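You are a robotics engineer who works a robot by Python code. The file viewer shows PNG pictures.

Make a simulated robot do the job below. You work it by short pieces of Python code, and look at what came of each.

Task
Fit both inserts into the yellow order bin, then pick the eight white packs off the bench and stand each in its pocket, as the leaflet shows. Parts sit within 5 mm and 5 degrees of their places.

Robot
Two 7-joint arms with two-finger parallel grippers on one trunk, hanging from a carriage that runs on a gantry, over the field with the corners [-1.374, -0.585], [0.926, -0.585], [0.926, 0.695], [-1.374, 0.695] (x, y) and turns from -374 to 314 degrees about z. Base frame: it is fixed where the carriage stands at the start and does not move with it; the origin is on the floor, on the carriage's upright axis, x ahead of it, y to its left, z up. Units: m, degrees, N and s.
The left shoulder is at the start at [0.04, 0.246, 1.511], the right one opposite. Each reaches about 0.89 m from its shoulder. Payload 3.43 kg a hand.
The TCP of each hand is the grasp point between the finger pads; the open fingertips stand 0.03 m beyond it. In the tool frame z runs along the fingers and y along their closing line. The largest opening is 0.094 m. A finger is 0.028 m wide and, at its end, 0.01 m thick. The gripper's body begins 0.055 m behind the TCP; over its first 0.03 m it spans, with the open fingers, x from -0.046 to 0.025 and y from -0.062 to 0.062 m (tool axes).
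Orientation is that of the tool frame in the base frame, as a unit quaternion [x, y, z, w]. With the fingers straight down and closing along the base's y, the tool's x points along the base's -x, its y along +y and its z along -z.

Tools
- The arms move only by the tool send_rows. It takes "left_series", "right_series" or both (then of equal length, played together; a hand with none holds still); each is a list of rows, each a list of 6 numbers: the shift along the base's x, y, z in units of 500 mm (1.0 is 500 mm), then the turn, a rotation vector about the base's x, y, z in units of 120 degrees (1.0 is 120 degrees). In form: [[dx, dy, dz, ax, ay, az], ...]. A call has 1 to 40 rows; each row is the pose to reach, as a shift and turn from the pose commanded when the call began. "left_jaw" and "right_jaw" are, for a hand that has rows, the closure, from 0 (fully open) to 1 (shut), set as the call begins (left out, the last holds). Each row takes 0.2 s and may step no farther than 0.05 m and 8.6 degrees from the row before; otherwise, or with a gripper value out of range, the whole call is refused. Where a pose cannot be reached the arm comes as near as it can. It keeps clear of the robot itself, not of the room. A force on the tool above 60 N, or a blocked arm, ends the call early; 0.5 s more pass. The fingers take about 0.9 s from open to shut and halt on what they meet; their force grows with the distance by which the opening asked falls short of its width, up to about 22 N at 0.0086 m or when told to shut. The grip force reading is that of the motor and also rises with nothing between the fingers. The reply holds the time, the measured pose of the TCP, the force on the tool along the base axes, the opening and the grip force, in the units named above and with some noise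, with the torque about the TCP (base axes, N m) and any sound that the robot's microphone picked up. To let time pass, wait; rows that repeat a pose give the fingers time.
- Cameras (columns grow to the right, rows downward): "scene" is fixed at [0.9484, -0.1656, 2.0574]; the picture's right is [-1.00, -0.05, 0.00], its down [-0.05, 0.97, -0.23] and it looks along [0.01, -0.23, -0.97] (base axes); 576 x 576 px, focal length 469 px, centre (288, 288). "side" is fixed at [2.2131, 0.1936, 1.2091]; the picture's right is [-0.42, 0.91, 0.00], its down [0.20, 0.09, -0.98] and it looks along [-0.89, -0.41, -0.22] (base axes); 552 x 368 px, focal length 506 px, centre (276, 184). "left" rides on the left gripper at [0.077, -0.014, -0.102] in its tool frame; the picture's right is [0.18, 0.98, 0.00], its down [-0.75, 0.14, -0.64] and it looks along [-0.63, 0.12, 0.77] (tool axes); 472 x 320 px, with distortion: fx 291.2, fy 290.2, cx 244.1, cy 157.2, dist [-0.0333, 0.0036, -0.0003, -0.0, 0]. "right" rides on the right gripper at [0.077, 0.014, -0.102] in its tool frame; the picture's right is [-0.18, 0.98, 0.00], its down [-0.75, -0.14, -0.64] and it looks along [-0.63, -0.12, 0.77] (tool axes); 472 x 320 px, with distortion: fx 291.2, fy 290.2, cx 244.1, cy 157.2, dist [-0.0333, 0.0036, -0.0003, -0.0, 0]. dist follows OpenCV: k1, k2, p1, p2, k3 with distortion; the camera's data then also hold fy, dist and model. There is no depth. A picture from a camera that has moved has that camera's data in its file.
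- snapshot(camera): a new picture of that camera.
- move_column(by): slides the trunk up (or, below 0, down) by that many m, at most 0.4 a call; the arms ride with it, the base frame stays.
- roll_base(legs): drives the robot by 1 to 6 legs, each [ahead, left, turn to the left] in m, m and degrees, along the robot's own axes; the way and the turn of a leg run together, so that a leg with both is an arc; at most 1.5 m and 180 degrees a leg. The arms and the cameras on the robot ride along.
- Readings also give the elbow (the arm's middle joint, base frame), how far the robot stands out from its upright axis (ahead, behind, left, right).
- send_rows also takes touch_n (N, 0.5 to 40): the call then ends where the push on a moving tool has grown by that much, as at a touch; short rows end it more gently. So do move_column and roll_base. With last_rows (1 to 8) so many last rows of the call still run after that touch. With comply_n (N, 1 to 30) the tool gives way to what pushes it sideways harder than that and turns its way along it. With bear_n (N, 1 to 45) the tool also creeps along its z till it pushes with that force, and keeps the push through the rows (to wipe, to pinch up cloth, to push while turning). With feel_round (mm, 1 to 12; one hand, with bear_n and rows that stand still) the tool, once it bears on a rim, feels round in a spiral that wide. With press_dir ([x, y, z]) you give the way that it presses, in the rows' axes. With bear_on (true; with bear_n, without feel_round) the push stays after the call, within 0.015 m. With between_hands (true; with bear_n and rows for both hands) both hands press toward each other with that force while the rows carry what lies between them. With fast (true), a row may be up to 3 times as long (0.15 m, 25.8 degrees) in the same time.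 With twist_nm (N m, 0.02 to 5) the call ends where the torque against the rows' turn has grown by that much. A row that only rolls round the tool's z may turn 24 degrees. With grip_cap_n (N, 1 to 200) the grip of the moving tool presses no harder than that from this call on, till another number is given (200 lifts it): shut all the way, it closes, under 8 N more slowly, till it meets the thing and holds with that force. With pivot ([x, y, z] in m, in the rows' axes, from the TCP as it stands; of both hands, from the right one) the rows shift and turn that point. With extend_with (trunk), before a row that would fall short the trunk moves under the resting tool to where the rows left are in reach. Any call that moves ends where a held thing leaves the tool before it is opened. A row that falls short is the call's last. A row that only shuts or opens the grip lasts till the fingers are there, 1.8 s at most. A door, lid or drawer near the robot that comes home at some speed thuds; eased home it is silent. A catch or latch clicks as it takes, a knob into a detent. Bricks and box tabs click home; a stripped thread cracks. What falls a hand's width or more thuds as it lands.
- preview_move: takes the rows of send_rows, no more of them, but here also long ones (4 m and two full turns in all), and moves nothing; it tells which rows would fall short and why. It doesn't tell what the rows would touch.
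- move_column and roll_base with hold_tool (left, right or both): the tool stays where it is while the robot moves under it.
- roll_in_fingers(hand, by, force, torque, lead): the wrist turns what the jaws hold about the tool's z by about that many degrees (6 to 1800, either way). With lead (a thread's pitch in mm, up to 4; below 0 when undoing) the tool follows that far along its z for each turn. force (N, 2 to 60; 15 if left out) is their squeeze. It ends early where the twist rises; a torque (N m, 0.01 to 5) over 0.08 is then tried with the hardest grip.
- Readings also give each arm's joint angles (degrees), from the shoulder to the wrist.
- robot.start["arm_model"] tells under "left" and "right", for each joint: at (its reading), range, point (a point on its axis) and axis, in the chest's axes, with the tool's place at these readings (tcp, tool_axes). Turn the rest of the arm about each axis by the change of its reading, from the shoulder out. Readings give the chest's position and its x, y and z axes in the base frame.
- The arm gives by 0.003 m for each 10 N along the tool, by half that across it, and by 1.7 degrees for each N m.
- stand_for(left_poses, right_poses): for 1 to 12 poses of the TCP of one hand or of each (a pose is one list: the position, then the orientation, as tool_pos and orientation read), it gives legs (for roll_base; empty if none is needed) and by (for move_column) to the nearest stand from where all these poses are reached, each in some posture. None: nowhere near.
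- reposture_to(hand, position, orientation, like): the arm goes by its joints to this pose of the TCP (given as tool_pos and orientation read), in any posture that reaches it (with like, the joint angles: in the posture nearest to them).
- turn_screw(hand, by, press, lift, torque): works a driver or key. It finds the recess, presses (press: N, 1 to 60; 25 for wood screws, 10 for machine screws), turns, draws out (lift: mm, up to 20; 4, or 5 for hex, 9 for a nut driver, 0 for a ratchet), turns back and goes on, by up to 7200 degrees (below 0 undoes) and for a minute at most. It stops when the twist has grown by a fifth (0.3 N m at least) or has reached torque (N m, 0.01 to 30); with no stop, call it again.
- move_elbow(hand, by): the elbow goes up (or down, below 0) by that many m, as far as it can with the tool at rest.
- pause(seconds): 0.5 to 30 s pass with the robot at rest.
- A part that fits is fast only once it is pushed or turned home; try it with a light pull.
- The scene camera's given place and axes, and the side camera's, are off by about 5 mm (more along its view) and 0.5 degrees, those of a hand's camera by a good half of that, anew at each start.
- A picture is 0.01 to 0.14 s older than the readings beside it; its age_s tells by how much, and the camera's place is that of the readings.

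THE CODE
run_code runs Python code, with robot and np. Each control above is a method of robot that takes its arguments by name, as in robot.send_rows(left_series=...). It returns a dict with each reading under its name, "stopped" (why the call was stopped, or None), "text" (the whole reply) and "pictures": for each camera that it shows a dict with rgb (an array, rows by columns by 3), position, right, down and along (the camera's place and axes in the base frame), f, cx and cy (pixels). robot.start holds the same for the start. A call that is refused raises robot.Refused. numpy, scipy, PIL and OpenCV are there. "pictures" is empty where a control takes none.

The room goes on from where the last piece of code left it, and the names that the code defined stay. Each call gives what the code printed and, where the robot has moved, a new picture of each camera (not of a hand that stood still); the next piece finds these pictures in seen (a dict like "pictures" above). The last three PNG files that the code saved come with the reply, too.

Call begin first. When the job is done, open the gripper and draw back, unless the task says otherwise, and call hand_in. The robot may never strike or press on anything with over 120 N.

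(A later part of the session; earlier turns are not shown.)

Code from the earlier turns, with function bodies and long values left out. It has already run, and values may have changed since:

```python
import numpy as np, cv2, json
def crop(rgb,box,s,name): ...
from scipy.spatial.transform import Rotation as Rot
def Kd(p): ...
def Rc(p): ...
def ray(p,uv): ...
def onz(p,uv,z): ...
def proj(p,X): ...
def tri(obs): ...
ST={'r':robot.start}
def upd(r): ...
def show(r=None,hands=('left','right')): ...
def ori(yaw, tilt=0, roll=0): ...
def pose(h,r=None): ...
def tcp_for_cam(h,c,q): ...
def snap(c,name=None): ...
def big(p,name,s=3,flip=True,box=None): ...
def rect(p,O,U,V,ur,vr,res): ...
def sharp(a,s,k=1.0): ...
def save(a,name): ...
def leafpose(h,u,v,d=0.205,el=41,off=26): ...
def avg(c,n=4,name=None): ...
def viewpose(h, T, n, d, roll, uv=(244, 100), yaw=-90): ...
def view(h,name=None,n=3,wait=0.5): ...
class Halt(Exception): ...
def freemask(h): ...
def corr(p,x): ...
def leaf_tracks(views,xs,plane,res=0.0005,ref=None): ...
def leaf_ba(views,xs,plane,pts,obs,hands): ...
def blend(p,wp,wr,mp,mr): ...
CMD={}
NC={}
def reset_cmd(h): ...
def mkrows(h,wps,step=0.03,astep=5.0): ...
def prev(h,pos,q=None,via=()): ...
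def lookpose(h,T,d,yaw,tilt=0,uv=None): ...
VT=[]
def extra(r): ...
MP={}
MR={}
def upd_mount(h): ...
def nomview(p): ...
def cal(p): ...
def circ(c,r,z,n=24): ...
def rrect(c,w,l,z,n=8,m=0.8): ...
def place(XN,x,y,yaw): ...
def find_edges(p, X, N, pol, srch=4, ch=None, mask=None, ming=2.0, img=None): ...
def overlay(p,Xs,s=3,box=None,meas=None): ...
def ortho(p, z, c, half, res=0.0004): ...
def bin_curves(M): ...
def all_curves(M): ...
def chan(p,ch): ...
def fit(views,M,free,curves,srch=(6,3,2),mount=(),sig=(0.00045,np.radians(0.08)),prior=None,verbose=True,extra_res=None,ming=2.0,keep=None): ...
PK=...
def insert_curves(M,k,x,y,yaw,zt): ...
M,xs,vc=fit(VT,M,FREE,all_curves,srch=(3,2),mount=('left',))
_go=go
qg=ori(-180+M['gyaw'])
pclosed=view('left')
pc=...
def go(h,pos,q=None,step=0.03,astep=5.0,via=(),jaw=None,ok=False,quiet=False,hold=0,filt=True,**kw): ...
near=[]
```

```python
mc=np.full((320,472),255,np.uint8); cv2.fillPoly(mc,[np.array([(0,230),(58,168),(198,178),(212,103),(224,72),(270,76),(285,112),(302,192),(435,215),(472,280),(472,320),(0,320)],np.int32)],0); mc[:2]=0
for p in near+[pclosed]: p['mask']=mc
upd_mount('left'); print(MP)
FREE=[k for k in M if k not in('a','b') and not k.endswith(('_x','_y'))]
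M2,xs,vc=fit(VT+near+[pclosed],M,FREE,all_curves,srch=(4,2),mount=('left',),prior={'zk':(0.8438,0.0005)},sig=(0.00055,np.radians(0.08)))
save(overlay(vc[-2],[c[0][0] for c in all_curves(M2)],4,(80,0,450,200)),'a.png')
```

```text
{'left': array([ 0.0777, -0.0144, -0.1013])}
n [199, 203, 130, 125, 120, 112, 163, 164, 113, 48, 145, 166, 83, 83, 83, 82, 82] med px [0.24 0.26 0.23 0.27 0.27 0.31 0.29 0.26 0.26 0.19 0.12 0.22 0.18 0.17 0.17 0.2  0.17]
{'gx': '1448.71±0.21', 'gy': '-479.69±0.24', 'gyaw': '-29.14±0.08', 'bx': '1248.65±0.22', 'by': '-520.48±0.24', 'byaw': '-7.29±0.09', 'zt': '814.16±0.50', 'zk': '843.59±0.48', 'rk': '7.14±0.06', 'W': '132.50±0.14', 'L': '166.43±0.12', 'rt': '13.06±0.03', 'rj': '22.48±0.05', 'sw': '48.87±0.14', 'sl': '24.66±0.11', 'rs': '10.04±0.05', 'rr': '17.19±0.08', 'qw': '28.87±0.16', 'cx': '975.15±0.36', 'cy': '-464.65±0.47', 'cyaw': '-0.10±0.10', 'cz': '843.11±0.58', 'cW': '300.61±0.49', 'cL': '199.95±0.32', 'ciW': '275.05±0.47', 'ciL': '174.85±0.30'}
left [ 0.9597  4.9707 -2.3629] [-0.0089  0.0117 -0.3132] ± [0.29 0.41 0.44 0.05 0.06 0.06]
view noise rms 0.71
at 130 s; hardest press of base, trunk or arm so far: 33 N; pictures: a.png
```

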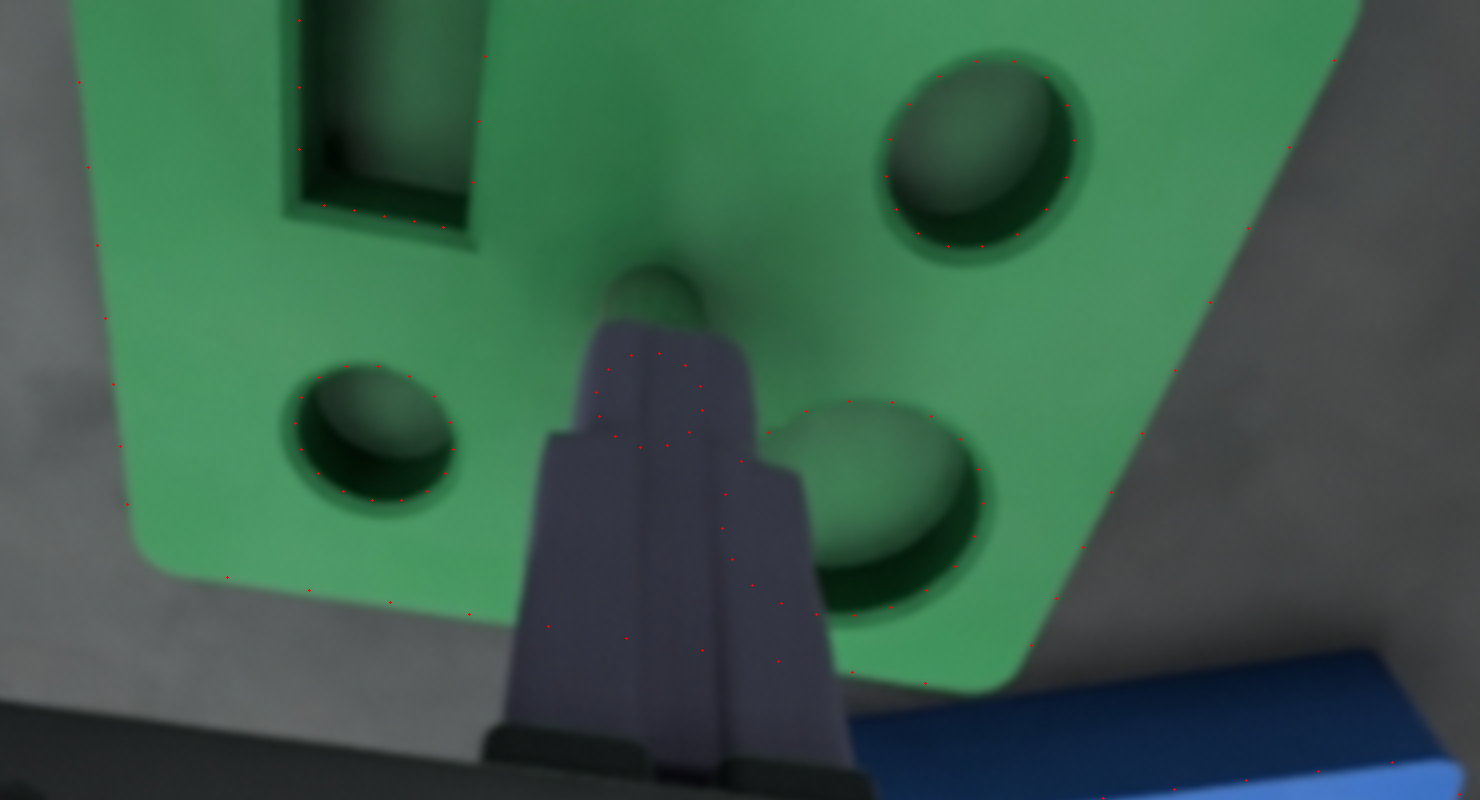

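```python
M=M2; XS=xs
def jawfor(w): return float(np.clip(1-w/0.094,0,1))
def jaw(h,c,n=5,**kw):
    r=upd(robot.send_rows(**{h+'_series':[[0]*6]*n,h+'_jaw':c},**kw))
    print('jaw',h,r[h+'_tool_pos'],'w',r[h+'_grip_width'],'gf',r[h+'_grip_force'],'F',r.get(h+'_mean force'),'M',r[h+'_moment'],r['stopped'] or '',[l for l in extra(r) if l!=r['stopped']] or '')
    if r['stopped']: reset_cmd(h); raise Halt(r['stopped'])
    return r
def force(h,s=1.0):
    r=upd(robot.pause(seconds=s)); print('F',r[h+'_mean force'],'M',r[h+'_moment'],'w',r[h+'_grip_width'],extra(r) or ''); return np.array(r[h+'_mean force'])
qg=ori(-180+M['gyaw'])
jaw('left',jawfor(0.04))
go('left',[M['gx'],M['gy'],0.865],qg,step=0.01)
go('left',[M['gx'],M['gy'],0.8485],qg,step=0.004,touch_n=4)
jaw('left',1.0,7)
go('left',[M['gx'],M['gy'],0.865],qg,step=0.004); force('left')
pg=view('left')
```

```text
jaw left [1.4478, -0.4809, 0.8841] w 0.0398 gf 0.1 F [0.14, 0.1, -0.19] M [0.0, -0.04, 0.03]  
go left: [ 1.4473 -0.48    0.8649] err [-1.4 -0.3 -0.1] [0.4 0.  0.1] F [0.1, 0.4, -0.4] w 0.0398 q [  71   60 -121   70  -42    6  -14] cz 1.4196 
go left: [ 1.4487 -0.4797  0.8493] err [-0.  -0.   0.8] [ 0.2 -0.1  0.1] F [-0.7, 0.0, 0.4] w 0.0398 q [  68   58 -121   66  -40    7  -14] cz 1.4196 
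jaw left [1.4487, -0.4794, 0.8494] w 0.0155 gf 22.2 F [-0.2, -0.21, 0.19] M [0.12, -0.17, 0.03]  
go left: [ 1.4483 -0.4793  0.8668] err [-0.4  0.4  1.8] [-0.3 -0.2 -0. ] F [0.1, 0.8, -1.9] w 0.0155 q [  70   60 -121   70  -42    5  -14] cz 1.4196 
F [0.01, -0.04, -2.76] M [-0.02, 0.01, 0.01] w 0.0155
at 139 s; hardest press of base, trunk or arm so far: 33 N; pictures: scene, left, side
```

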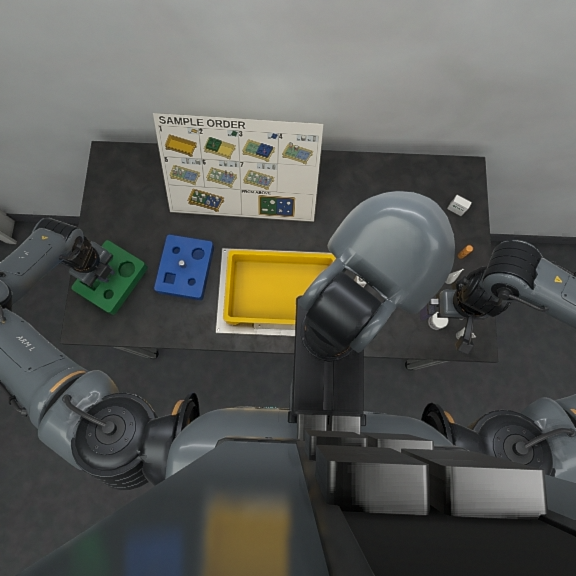

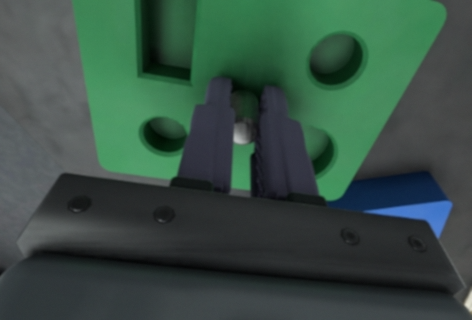

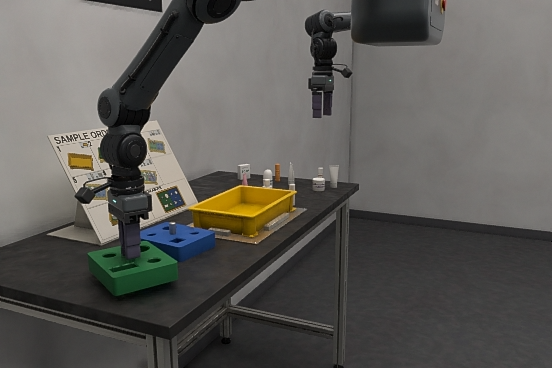

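```python
def ideal(p,q,pos=(0,0,0)):
    h=p['cam']; o={k:v for k,v in p.items() if k not in('tp','tq')}
    o['position']=np.array(pos)+q.apply(MP[h]); o['right'],o['down'],o['along']=(q*MR[h]).as_matrix().T; return o
mh=np.full((320,472),255,np.uint8); cv2.fillPoly(mh,[np.array([(0,230),(58,168),(168,174),(190,100),(208,70),(286,78),(306,115),(328,195),(435,215),(472,280),(472,320),(0,320)],np.int32)],0); mh[:2]=0
def held_curves(k):
    def f(H):
        R=Rot.from_rotvec(np.radians([H['t_x'],H['t_y'],0])).as_matrix(); out=[]
        for (X,N),pol,ch in insert_curves(M,k,0,0,H['yaw'],0): out.append(((X@R.T+[H['x'],H['y'],H['z']],N@R.T),pol,ch))
        return out
    return f
def inhand(p,k,q,name='a.png'):
    v=ideal(p,q); v['mask']=mh; H=dict(x=0,y=0,z=-0.035,yaw=0,t_x=0,t_y=0)
    H,_,vc=fit([v],H,list(H),held_curves(k),srch=(6,3,2),sig=(1e-6,1e-6),prior={'t_x':(0,1.0),'t_y':(0,1.5)})
    return H,vc[0]
q180=ori(-180)
H0,v=inhand(pg,'g',q180)
go('left',[M['gx'],M['gy'],0.96],qg,step=0.015)
go('left',[1.25,-0.465,0.96],q180,step=0.02,astep=3)
go('left',[1.042,-0.4647,0.96],q180,step=0.02)
go('left',[1.042,-0.4647,0.925],q180,step=0.01)
pg2=view('left'); H,v=inhand(pg2,'g',q180)
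pc=cal(pg2); save(overlay(pc,[c[0][0] for c in bin_curves(M)],3),'a.png'); save(overlay(v,[c[0][0] for c in held_curves('g')(H)],3),'b.png')
```

```text
n [64] med px [0.18]
{'x': '-1.00±0.10', 'y': '-0.15±0.09', 'z': '-34.38±0.13', 'yaw': '0.05±0.09', 't_x': '-0.09±0.14', 't_y': '-0.04±0.21'}
view noise rms 0.0
go left: [ 1.4487 -0.4795  0.9416] err [ -0.    0.2 -18.4] [-0.2 -0.2 -0. ] F [-0.1, 0.4, -0.1] w 0.0003 q [  80   68 -118   81  -52    2  -15] cz 1.4254 stopped in row 7 (left hand): the held thing left the tool; the commanded p
Traceback (most recent call last):
  File "code27", line 18, in <module>
    go('left',[M['gx'],M['gy'],0.96],qg,step=0.015)
    ~~^^^^^^^^^^^^^^^^^^^^^^^^^^^^^^^^^^^^^^^^^^^^^
  File "code24", line 17, in go
    if not ok: raise Halt(r['stopped'] or 'reach')
               ^^^^^^^^^^^^^^^^^^^^^^^^^^^^^^^^^^^
Halt: stopped in row 7 (left hand): the held thing left the tool; the commanded pose is now the measured one
at 140 s; hardest press of base, trunk or arm so far: 33 N; pictures: scene, left, side
```

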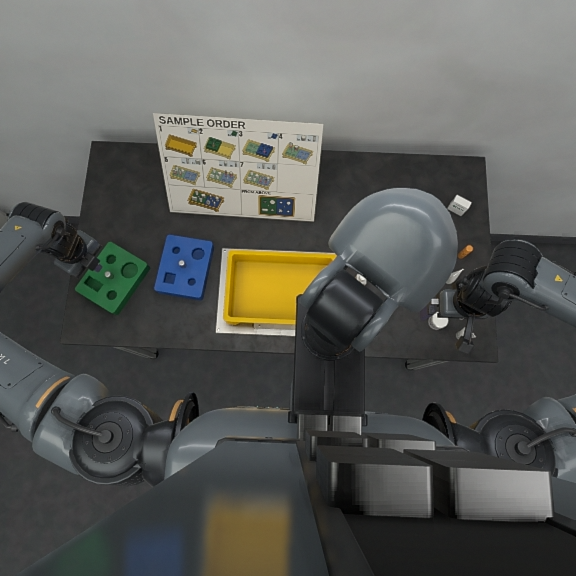

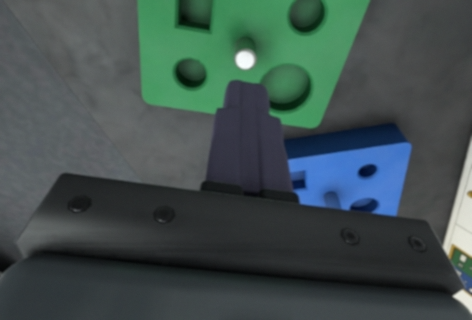

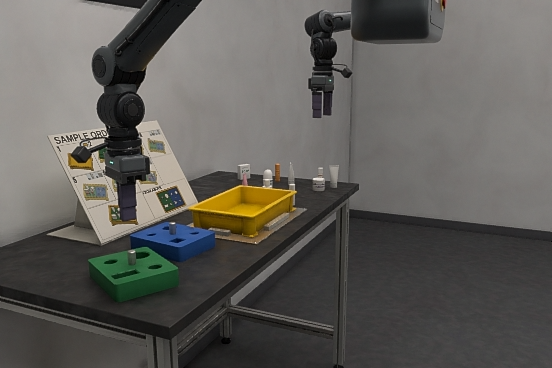

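```python
print(ST['r']['text'])
jaw('left',0.0)
vs=[]
for d,yaw in((0.26,-209),(0.24,-209),(0.26,-160)):
    t,q=lookpose('left',[M['gx'],M['gy'],0.815],d,yaw); go('left',t,q); vs.append(view('left'))
gc=lambda M: insert_curves(M,'g',M['gx'],M['gy'],M['gyaw'],M['zt'])
M,_,vc=fit(vs,M,['gx','gy','gyaw'],gc,srch=(8,4,2),sig=(0.00055,np.radians(0.08)))
save(overlay(vc[1],[c[0][0] for c in all_curves(M)],3,(0,0,472,220)),'a.png'); big(pg,'b.png',8,False,(170,50,330,210))
```

```text
time: 140.4
left_tool_pos: [1.4487, -0.4795, 0.9416]
left_orientation: [0.968, -0.252, 0.002, 0.001]
left_wrist_force: [-0.1, 0.4, -0.1]
left_moment: [0.01, 0.0, 0.0]
left_grip_width: 0.0003
left_grip_force: 16.9
left_joint angles: [79.7, 68.0, -118.3, 80.7, -51.8, 1.7, -14.9]
left_elbow: [1.4617, -0.2518, 1.3816]
right_tool_pos: [0.6064, -0.3669, 1.0789]
right_orientation: [0.704, 0.71, -0.002, 0.0]
right_wrist_force: [-0.1, -0.7, -0.1]
right_moment: [0.0, -0.02, 0.01]
right_grip_width: 0.0938
right_grip_force: 0.0
right_joint angles: [73.0, 71.6, -88.9, 135.5, -83.1, -14.6, 152.5]
right_elbow: [0.3568, -0.2405, 1.3847]
left joints allow a turn about the tool's z of: [160.0, -190.0]
trunk travel left (down, up): [-0.579, 0.202]
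robot x, y, heading: [0.9171, -0.0686, -89.9]
stands out: [0.468, 0.094, 0.632, 0.625]
chest position: [0.9149, -0.066, 1.4254]
chest axes: [[0.0009, -1.0, 0.0], [1.0, 0.0009, -0.0002], [0.0002, 0.0, 1.0]]
hardest press of base, trunk or arm so far: 33 N
stops so far: 1
stopped in row 7 (left hand): the held thing left the tool; the commanded pose is now the measured one
jaw left [1.4486, -0.4794, 0.9418] w 0.0941 gf 0.1 F [-0.12, 0.03, -0.03] M [0.03, -0.02, -0.02]  
go left: [ 1.4863 -0.4973  0.9456] err [ 0.5 -0.   1.5] [-0.2 -0.2 -0.2] F [0.0, -0.2, 0.0] w 0.0941 q [  79   66 -118   71  -52    7  -20] cz 1.4254 
go left: [ 1.4761 -0.4952  0.9262] err [-1.1 -1.2 -0.1] [-0.2  0.3 -0.1] F [0.4, -0.5, 1.1] w 0.0941 q [  76   64 -118   71  -50    7  -19] cz 1.4254 
go left: [ 1.4862 -0.4631  0.9442] err [-0.1  0.2  0.1] [0.1 0.1 0.1] F [-0.4, 0.1, 0.0] w 0.0941 q [  73   72 -110   77  -54    2   27] cz 1.4265 
n [111, 107, 109] med px [0.3  0.25 0.28]
{'gx': '1445.51±0.37', 'gy': '-480.66±0.38', 'gyaw': '-28.44±0.08'}
view noise rms 0.38
at 148 s; hardest press of base, trunk or arm so far: 33 N; pictures: scene, left, side, a.png, b.png
```

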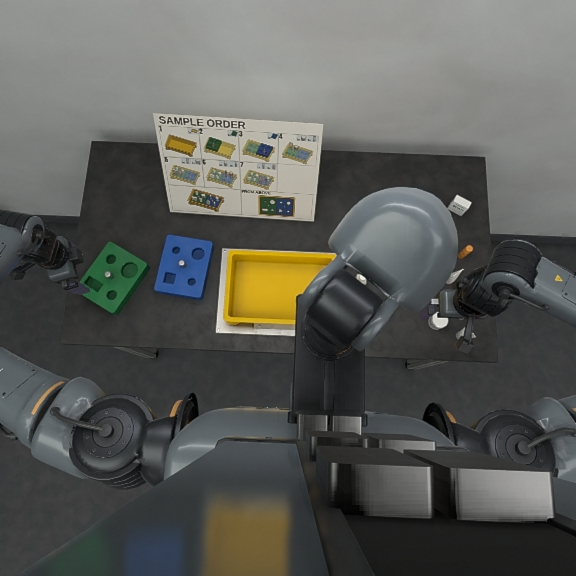

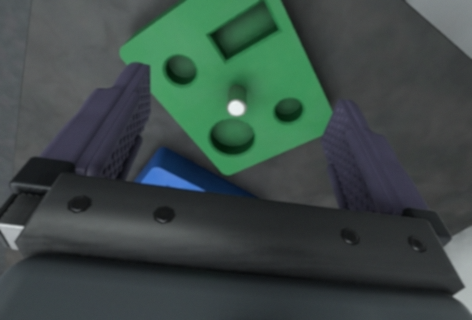

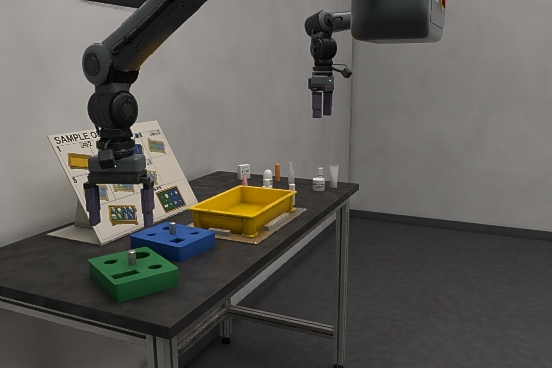

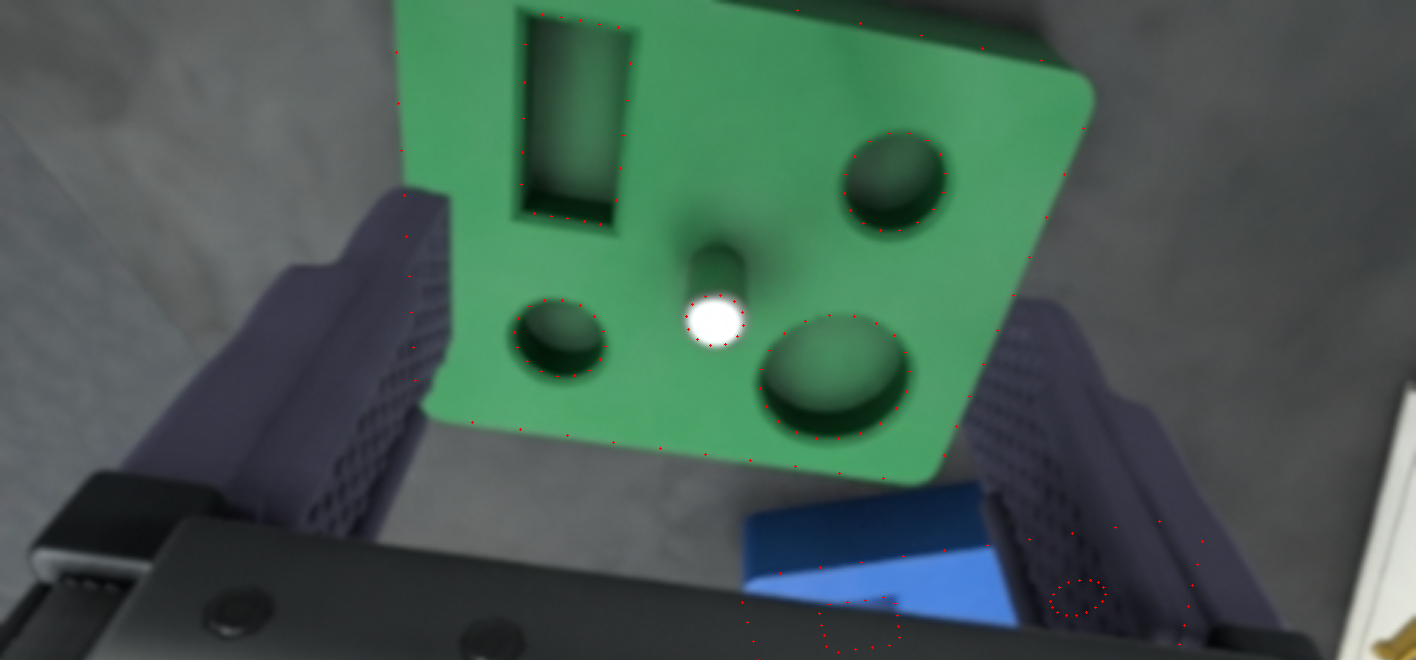

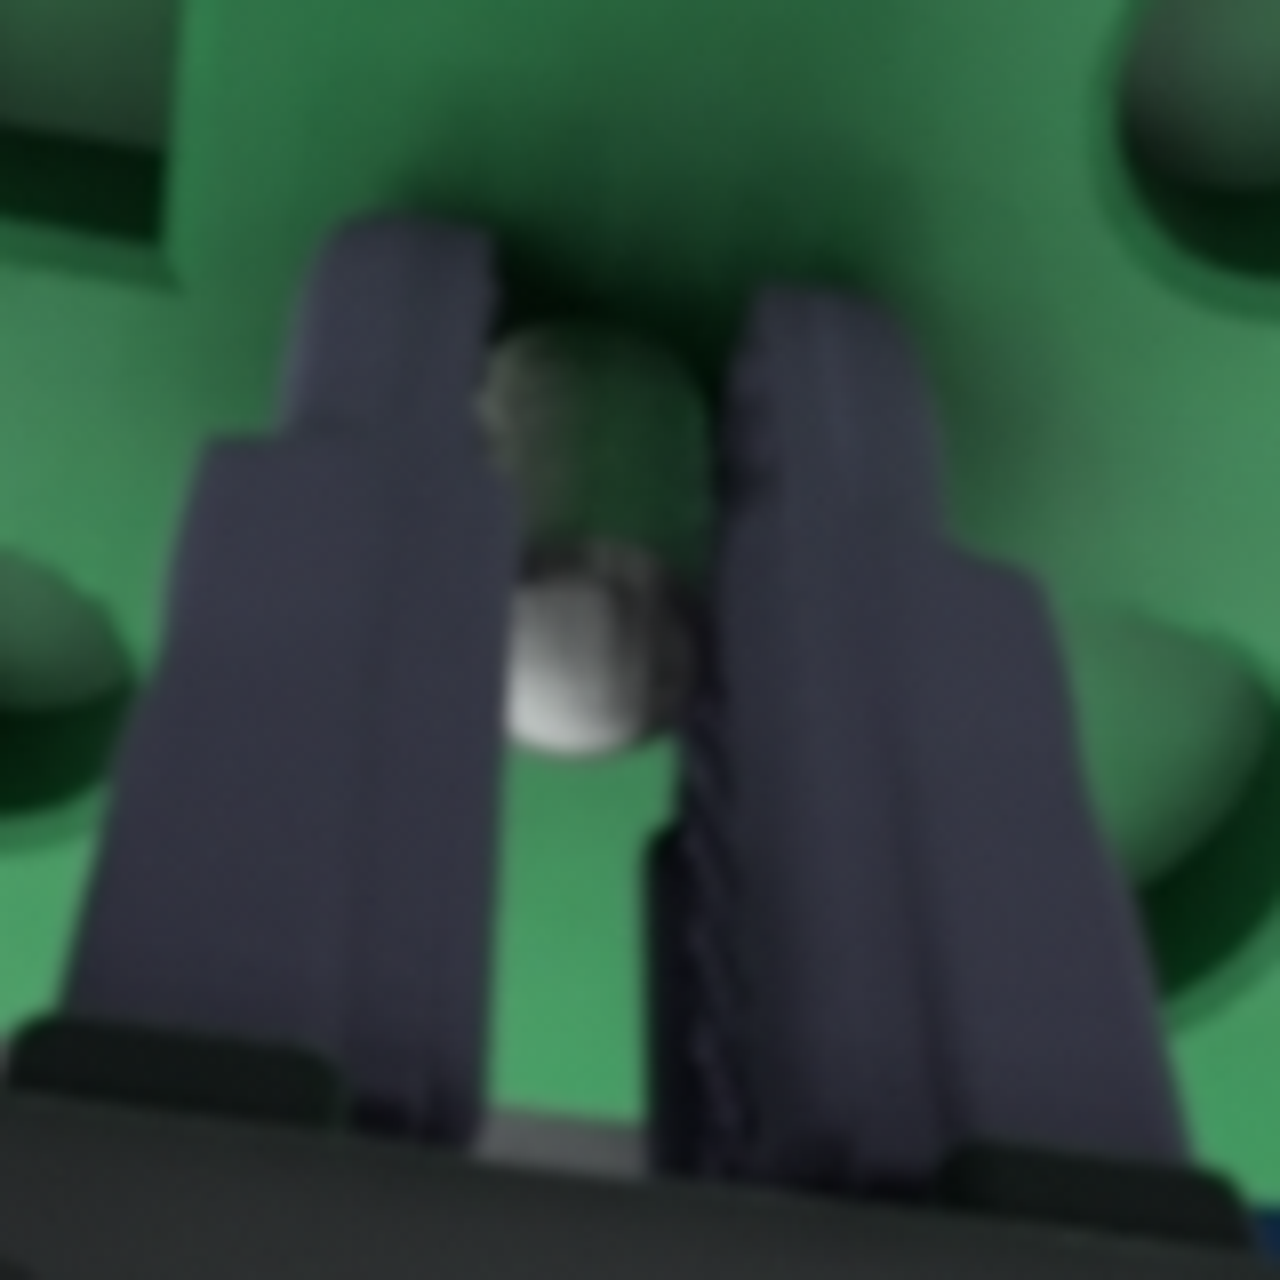

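```python
qg=ori(-180+M['gyaw']); G=[M['gx'],M['gy']]
go('left',G+[0.90],qg,jaw=jawfor(0.04)); go('left',G+[0.88],qg,step=0.01); go('left',G+[0.865],qg,step=0.01)
go('left',G+[0.856],qg,step=0.004,touch_n=4)
jaw('left',1.0,8)
for z in np.arange(0.855,0.8485,-0.001):
    r=go('left',G+[z],qg,hold=4,filt=False); print('     gf',r['left_grip_force'])
    if r['left_mean force'][2]>16: break
```

```text
go left: [ 1.4448 -0.4818  0.8983] err [-0.7 -1.1 -1.7] [-0.1  0.3  0.1] F [0.6, 0.4, 0.1] w 0.0403 q [  73   63 -118   74  -46    3  -14] cz 1.4283 
go left: [ 1.4457 -0.4799  0.881 ] err [0.2 0.8 1. ] [-0.   0.4  0.2] F [-0.5, -0.3, 0.1] w 0.0403 q [  70   61 -118   71  -44    4  -14] cz 1.4283 
go left: [ 1.4445 -0.4804  0.8649] err [-1.   0.3 -0.1] [-0.1  0.3  0.2] F [-0.3, -0.3, -0.4] w 0.0403 q [  68   59 -118   68  -42    5  -14] cz 1.4283 
go left: [ 1.4456 -0.48    0.8572] err [0.1 0.7 1.2] [-0.1  0.3  0.2] F [-0.4, -0.1, -0.3] w 0.0403 q [  66   58 -118   67  -41    6  -14] cz 1.4283 
jaw left [1.4456, -0.48, 0.8572] w 0.0157 gf 21.8 F [-0.18, -0.03, 0.23] M [-0.01, -0.21, 0.0]  
go left: [ 1.4457 -0.48    0.8572] err [0.2 0.7 2.2] [-0.1  0.3  0.2] F [-0.42, 1.01, 3.35] w 0.0157 q [  66   58 -118   67  -41    6  -14] cz 1.4283 
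     gf 21.7
go left: [ 1.4457 -0.4801  0.8572] err [0.2 0.6 3.2] [-0.1  0.3  0.2] F [-1.36, 1.46, 6.09] w 0.0157 q [  66   58 -118   67  -41    6  -14] cz 1.4283 
     gf 21.8
go left: [ 1.4456 -0.481   0.8567] err [ 0.1 -0.3  3.7] [0.1 0.2 0.2] F [-1.43, 3.06, 9.05] w 0.0157 q [  66   58 -118   66  -41    6  -14] cz 1.4283 
     gf 21.9
go left: [ 1.4456 -0.4811  0.8566] err [ 0.1 -0.4  4.6] [0.  0.1 0.2] F [-0.64, 2.96, 11.14] w 0.0157 q [  66   58 -118   66  -41    6  -14] cz 1.4283 
     gf 21.9
go left: [ 1.4456 -0.4811  0.8566] err [ 0.1 -0.4  5.6] [0.  0.1 0.2] F [-0.85, 3.52, 14.21] w 0.0157 q [  66   58 -118   66  -41    6  -14] cz 1.4283 
     gf 22.2
go left: [ 1.4457 -0.4812  0.8566] err [ 0.2 -0.5  6.6] [0.1 0.2 0.2] F [-1.88, 4.7, 16.76] w 0.0157 q [  66   58 -117   66  -41    6  -14] cz 1.4285 
     gf 21.8
at 162 s; hardest press of base, trunk or arm so far: 33 N; pictures: scene, left, side
```

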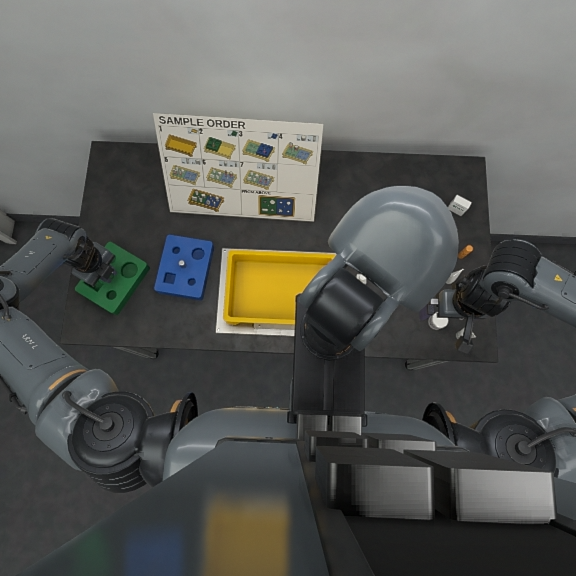

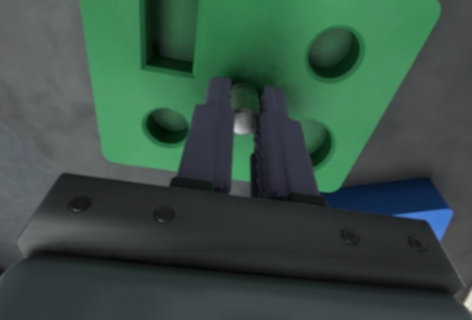

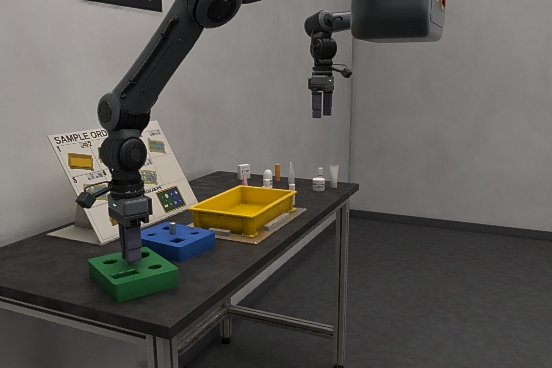

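```python
go('left',G+[0.856],qg,step=0.002,filt=False)
jaw('left',jawfor(0.035))
go('left',G+[0.8475],qg,step=0.002,touch_n=4)
jaw('left',1.0,8)
for z in (0.853,0.865,0.88):
    go('left',G+[z],qg,step=0.003); force('left',1.5)
    pg=view('left'); H,v=inhand(pg,'g',q180)
```

```text
go left: [ 1.4457 -0.4812  0.8566] err [ 0.2 -0.5  0.6] [0.  0.1 0.2] F [-0.7, 0.9, 2.1] w 0.0157 q [  66   58 -117   66  -41    6  -14] cz 1.4283 
jaw left [1.4467, -0.4819, 0.8548] w 0.0354 gf 0.1 F [0.0, 0.19, 0.35] M [-0.01, -0.02, 0.0]  
go left: [ 1.4436 -0.4812  0.8483] err [-1.9 -0.5  0.8] [ 0.1 -0.  -0.2] F [0.3, 0.0, 1.2] w 0.0354 q [  65   57 -117   65  -40    6  -14] cz 1.4281 
jaw left [1.4457, -0.4809, 0.8463] w 0.0156 gf 22.2 F [-0.04, -0.01, 0.21] M [0.03, -0.2, -0.01]  
go left: [ 1.4448 -0.4811  0.8508] err [-0.7 -0.4 -2.2] [ 0.1 -0.  -0.1] F [-0.4, -0.2, -2.9] w 0.0156 q [  66   57 -117   66  -41    6  -14] cz 1.4281 
F [-0.28, 0.15, -2.71] M [0.0, -0.01, 0.01] w 0.0156 
n [65] med px [0.18]
{'x': '0.21±0.10', 'y': '-0.19±0.09', 'z': '-32.14±0.12', 'yaw': '0.14±0.09', 't_x': '-0.20±0.14', 't_y': '-0.30±0.21'}
view noise rms 0.0
go left: [ 1.4449 -0.4817  0.8641] err [-0.6 -1.  -0.9] [ 0.1 -0.  -0.2] F [0.1, 0.0, -1.9] w 0.0156 q [  67   59 -117   68  -42    5  -15] cz 1.4281 
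F [0.06, -0.02, -3.12] M [0.01, -0.02, 0.01] w 0.0156 
n [65] med px [0.2]
{'x': '0.23±0.10', 'y': '-0.19±0.09', 'z': '-32.12±0.12', 'yaw': '0.15±0.09', 't_x': '-0.17±0.14', 't_y': '-0.36±0.21'}
view noise rms 0.0
go left: [ 1.4453 -0.48    0.8801] err [-0.2  0.7  0.1] [ 0.1 -0.  -0.1] F [-0.5, -0.5, -3.1] w 0.0156 q [  69   61 -116   71  -44    4  -15] cz 1.4281 
F [0.05, -0.17, -2.83] M [0.02, -0.03, 0.03] w 0.0156 
n [65] med px [0.21]
{'x': '0.23±0.10', 'y': '-0.18±0.09', 'z': '-32.12±0.13', 'yaw': '0.15±0.09', 't_x': '-0.14±0.14', 't_y': '-0.38±0.22'}
view noise rms 0.0
at 177 s; hardest press of base, trunk or arm so far: 33 N; pictures: scene, left, side
```

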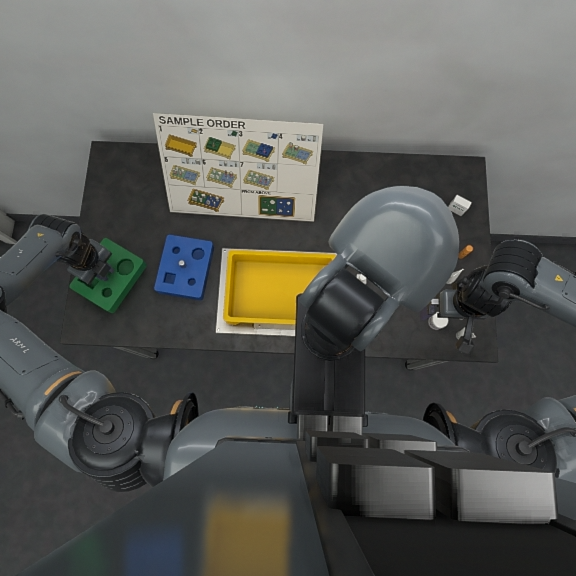

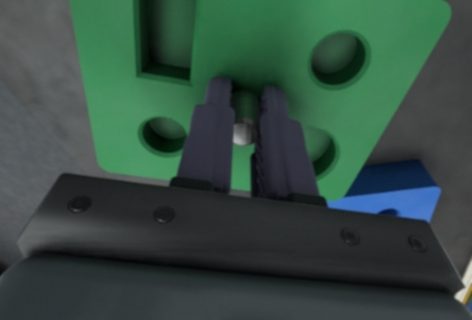

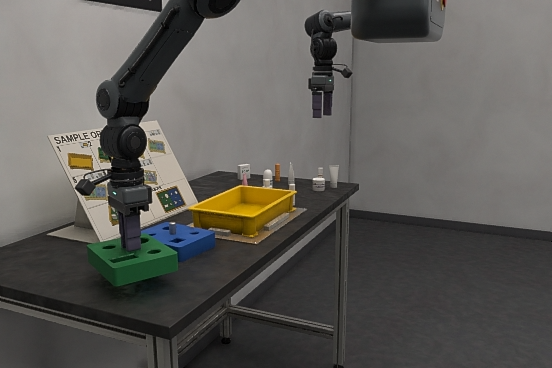

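```python
go('left',G+[0.935],qg,step=0.004)
go('left',[1.40,-0.4647,0.935],q180,step=0.01,astep=2)
go('left',[1.042,-0.4647,0.935],q180,step=0.012)
pg2=view('left'); H,v=inhand(pg2,'g',q180)
pc=cal(pg2); save(overlay(pc,[c[0][0] for c in bin_curves(M)],3,(0,0,472,240)),'a.png')
```

```text
go left: [ 1.4458 -0.4801  0.9333] err [ 0.3  0.6 -1.7] [ 0.1 -0.  -0.2] F [-0.9, -0.8, -3.1] w 0.0156 q [  80   67 -120   80  -51    2  -14] cz 1.4217 
go left: [ 1.3997 -0.4647  0.9362] err [-0.3  0.   1.2] [ 0.  -0.1 -0.3] F [0.7, -0.5, -3.0] w 0.0156 q [  76   69 -114   90  -54   -5   20] cz 1.4217 
go left: [ 1.0428 -0.4653  0.9342] err [ 0.8 -0.6 -0.8] [ 0.  -0.1 -0.3] F [-0.1, 0.1, -4.0] w 0.0156 q [  72   28 -107   98  -67  -19   68] cz 1.4204 
n [62] med px [0.16]
{'x': '0.22±0.10', 'y': '-0.14±0.09', 'z': '-32.14±0.12', 'yaw': '0.10±0.09', 't_x': '-0.19±0.14', 't_y': '-0.39±0.21'}
view noise rms 0.0
at 191 s; hardest press of base, trunk or arm so far: 33 N; pictures: scene, left, side, a.png
```

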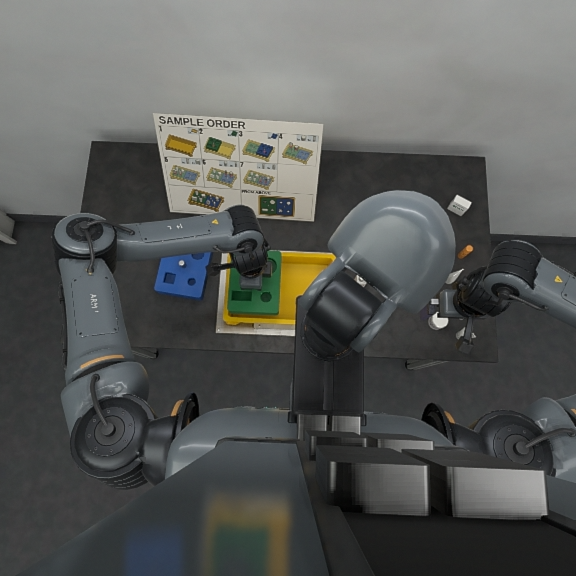

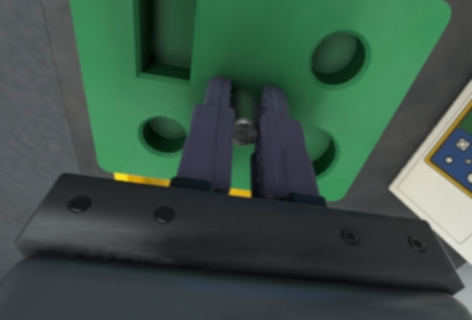

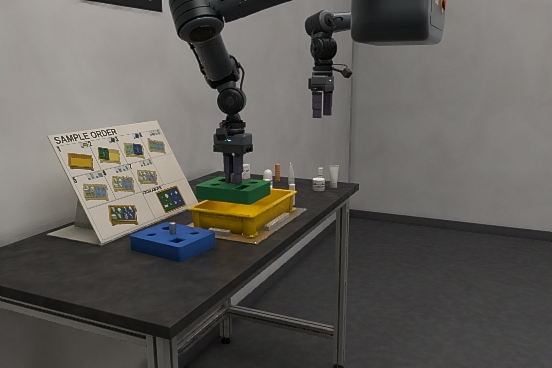

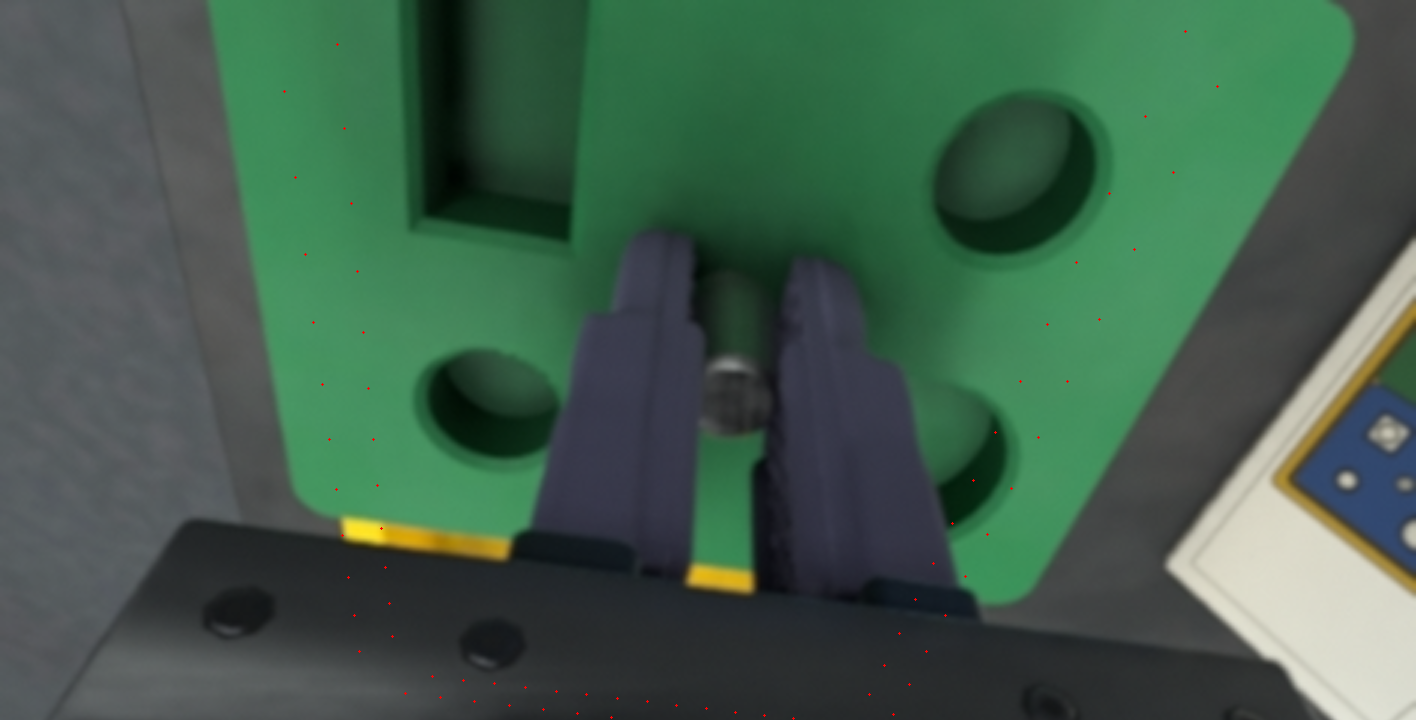

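```python
T=[1.0415,-0.4646]
go('left',T+[0.92],q180,step=0.004,touch_n=4)
for z in (0.90,0.885,0.87):
    go('left',T+[z],q180,step=0.003,touch_n=4)
force('left')
pg2=view('left'); pc=cal(pg2); save(overlay(pc,[c[0][0] for c in bin_curves(M)],3,(0,0,472,240)),'a.png')
```

```text
go left: [ 1.0422 -0.4649  0.9207] err [ 0.7 -0.3  0.7] [ 0.  -0.1 -0.3] F [-0.1, 0.5, -3.2] w 0.0156 q [  71   27 -108   96  -64  -20   67] cz 1.4207 
go left: [ 1.0407 -0.464   0.9002] err [-0.8  0.6  0.2] [ 0.1 -0.1  0.3] F [0.1, -0.3, -2.9] w 0.0156 q [  69   26 -109   93  -62  -20   65] cz 1.4207 
go left: [ 1.0415 -0.4641  0.8858] err [0.  0.5 0.8] [ 0.1 -0.1  0.3] F [0.3, -0.6, -3.3] w 0.0156 q [  68   26 -110   91  -61  -20   64] cz 1.4207 
go left: [ 1.042  -0.4666  0.87  ] err [ 0.5 -2.   0. ] [ 0.1 -0.1  0.3] F [-0.2, 0.2, -2.8] w 0.0156 q [  66   25 -110   88  -59  -21   62] cz 1.4207 
F [-0.11, 0.03, -2.73] M [0.04, -0.01, -0.02] w 0.0156
at 198 s; hardest press of base, trunk or arm so far: 33 N; pictures: scene, left, side, a.png
```

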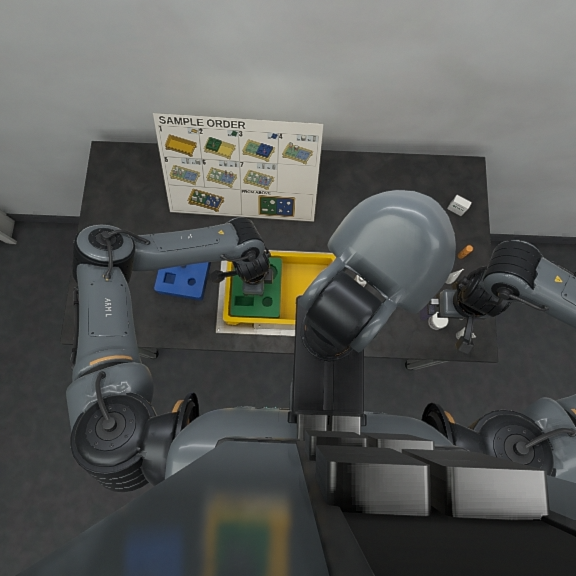

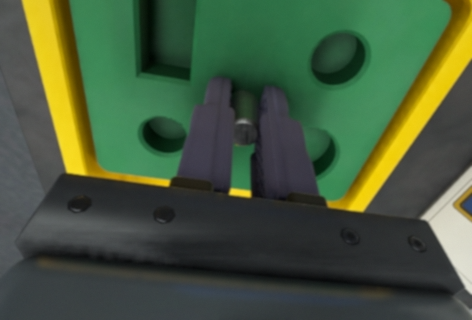

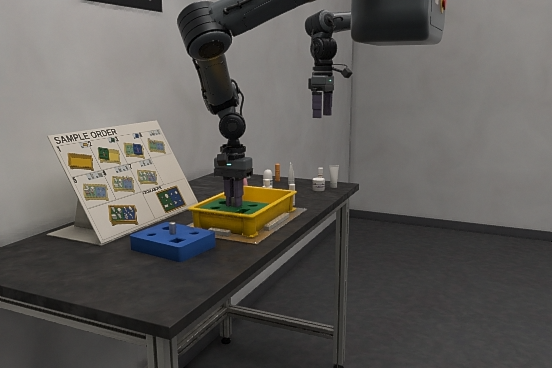

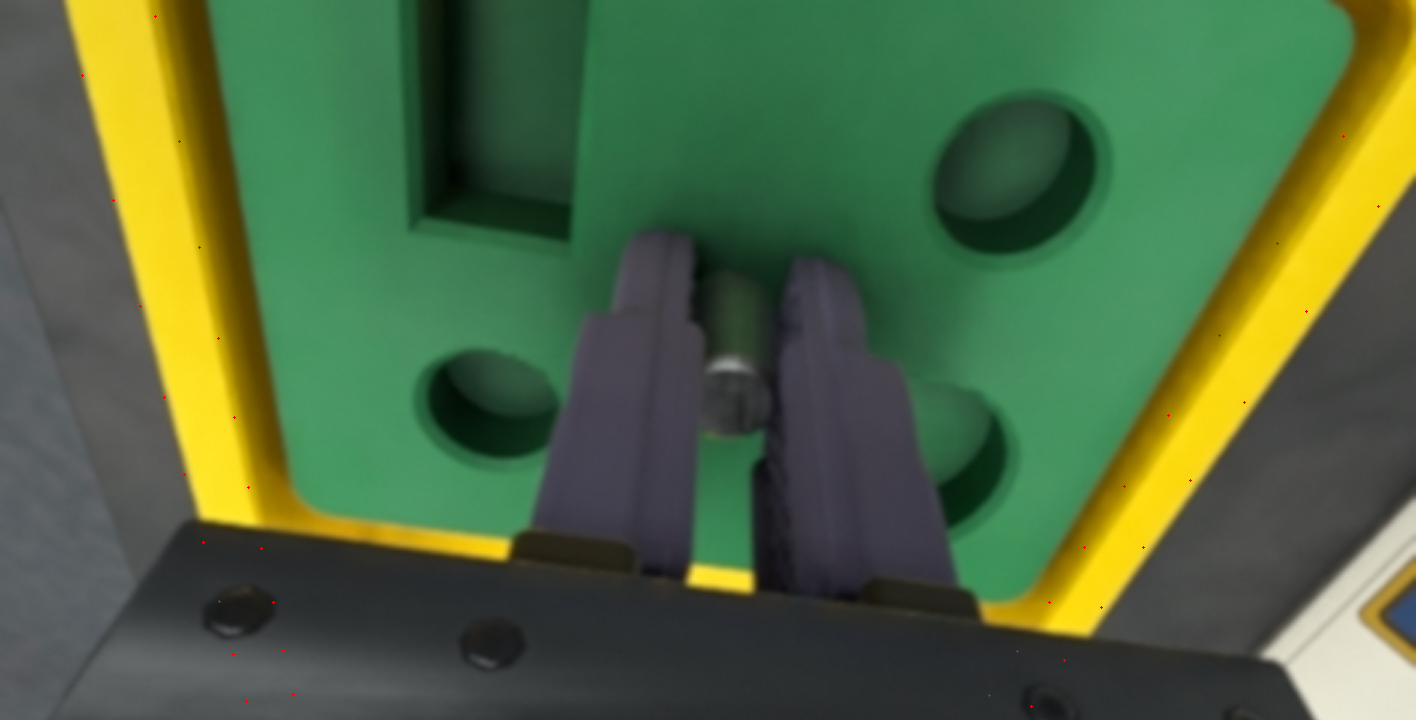

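```python
T=[1.0422,-0.4646]
go('left',T+[0.865],q180,step=0.002,touch_n=4)
r=go('left',T+[0.842],q180,step=0.001,touch_n=5,ok=True); force('left')
```

```text
go left: [ 1.0417 -0.4648  0.8642] err [-0.5 -0.2 -0.8] [ 0.1 -0.1  0.1] F [0.1, -0.5, -3.0] w 0.0156 q [  66   25 -110   87  -58  -21   61] cz 1.4207 
go left: [ 1.0419 -0.4652  0.8552] err [-0.3 -0.6 13.2] [ 0.  -0.1  0.3] F [-0.3, 1.0, -3.2] w 0.0156 q [  65   24 -111   86  -57  -21   60] cz 1.4207 stopped in row 13 (left hand): the force on the tool changed by as much as 
F [-0.09, -0.02, -2.51] M [-0.06, 0.02, 0.02] w 0.0156
at 204 s; hardest press of base, trunk or arm so far: 33 N; pictures: scene, left, side
```

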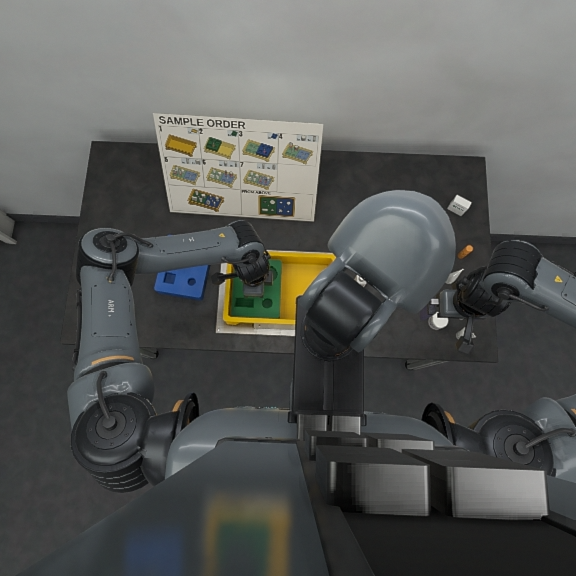

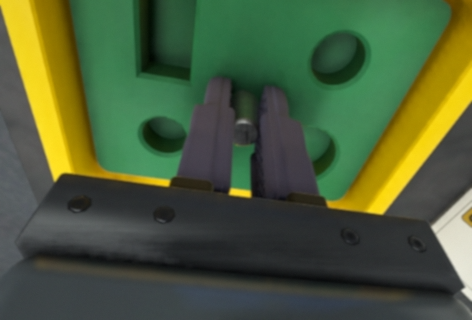

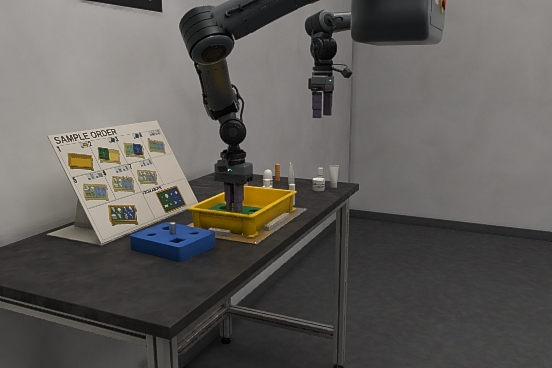

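```python
z0=CMD['left'][0][2]
for dz in(0.001,0.002,0.003,0.004):
    r=go('left',T+[z0-dz],q180,hold=4,filt=False); print('   M',r['left_moment'])
    if r['left_mean force'][2]>5: break
go('left',T+[z0-0.001],q180,filt=False)
jaw('left',jawfor(0.04))
go('left',T+[0.90],q180,step=0.008)
jaw('left',0.0)
VG=[]
for d,yaw in((0.27,-180),(0.27,-135)):
    t,q=lookpose('left',T+[0.822],d,yaw); go('left',t,q); VG.append(view('left'))
M.update(gx=T[0],gy=T[1],gyaw=0,gz=0.822)
gc=lambda M: insert_curves(M,'g',M['gx'],M['gy'],M['gyaw'],M['gz'])[1:]+bin_curves(M)
M2,_,vc=fit(VG,M,['gx','gy','gyaw','gz','cx','cy','cyaw'],gc,srch=(4,2),sig=(0.00055,np.radians(0.08)))
save(np.vstack([overlay(v,[c[0][0] for c in gc(M2)],3,(40,0,440,200)) for v in vc]),'a.png')
```

```text
go left: [ 1.0437 -0.4661  0.8549] err [ 1.5 -1.5  0.7] [ 0.  -0.1  0.3] F [-0.55, -0.49, -0.38] w 0.0156 q [  65   24 -110   86  -57  -21   60] cz 1.4207 
   M [-0.07, -0.03, -0.02]
go left: [ 1.0437 -0.4661  0.8549] err [ 1.5 -1.5  1.7] [ 0.  -0.1  0.3] F [0.65, -0.11, 5.21] w 0.0156 q [  64   24 -110   86  -57  -21   60] cz 1.4208 
   M [0.01, 0.04, 0.0]
go left: [ 1.0436 -0.4661  0.8549] err [ 1.4 -1.5  0.7] [ 0.  -0.1  0.3] F [0.8, -0.9, 1.9] w 0.0156 q [  64   24 -110   86  -57  -21   60] cz 1.4207 
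jaw left [1.0433, -0.4657, 0.8549] w 0.0399 gf 0.0 F [0.03, 0.09, -0.38] M [0.01, -0.02, -0.04]  
go left: [ 1.0422 -0.4644  0.9005] err [0.  0.2 0.5] [-0.1 -0.1  0.2] F [-0.2, 0.2, -0.1] w 0.0399 q [  68   27 -108   93  -63  -21   64] cz 1.4207 
jaw left [1.0424, -0.4646, 0.9001] w 0.0938 gf 0.1 F [-0.09, 0.02, 0.05] M [0.01, 0.03, 0.01]  
go left: [ 1.0879 -0.4601  0.9611] err [0.2 1.3 1.1] [ 0.  -0.1 -0.2] F [0.3, -0.7, -0.1] w 0.0938 q [  74   37 -106  105  -68  -19   66] cz 1.423 
go left: [ 1.0724 -0.4312  0.9594] err [ 0.3 -1.  -0.6] [-0.1 -0.   0.2] F [0.3, -0.6, 0.0] w 0.0938 q [  69   36 -101  109  -72  -24  116] cz 1.4219 
n [110, 128] med px [0.23 0.18]
{'gx': '1042.77±0.46', 'gy': '-464.91±0.47', 'gyaw': '0.47±0.11', 'gz': '821.40±0.39', 'cx': '974.82±0.45', 'cy': '-465.54±0.49', 'cyaw': '-0.03±0.09'}
view noise rms 0.44
at 216 s; hardest press of base, trunk or arm so far: 33 N; pictures: scene, left, side, a.png
```

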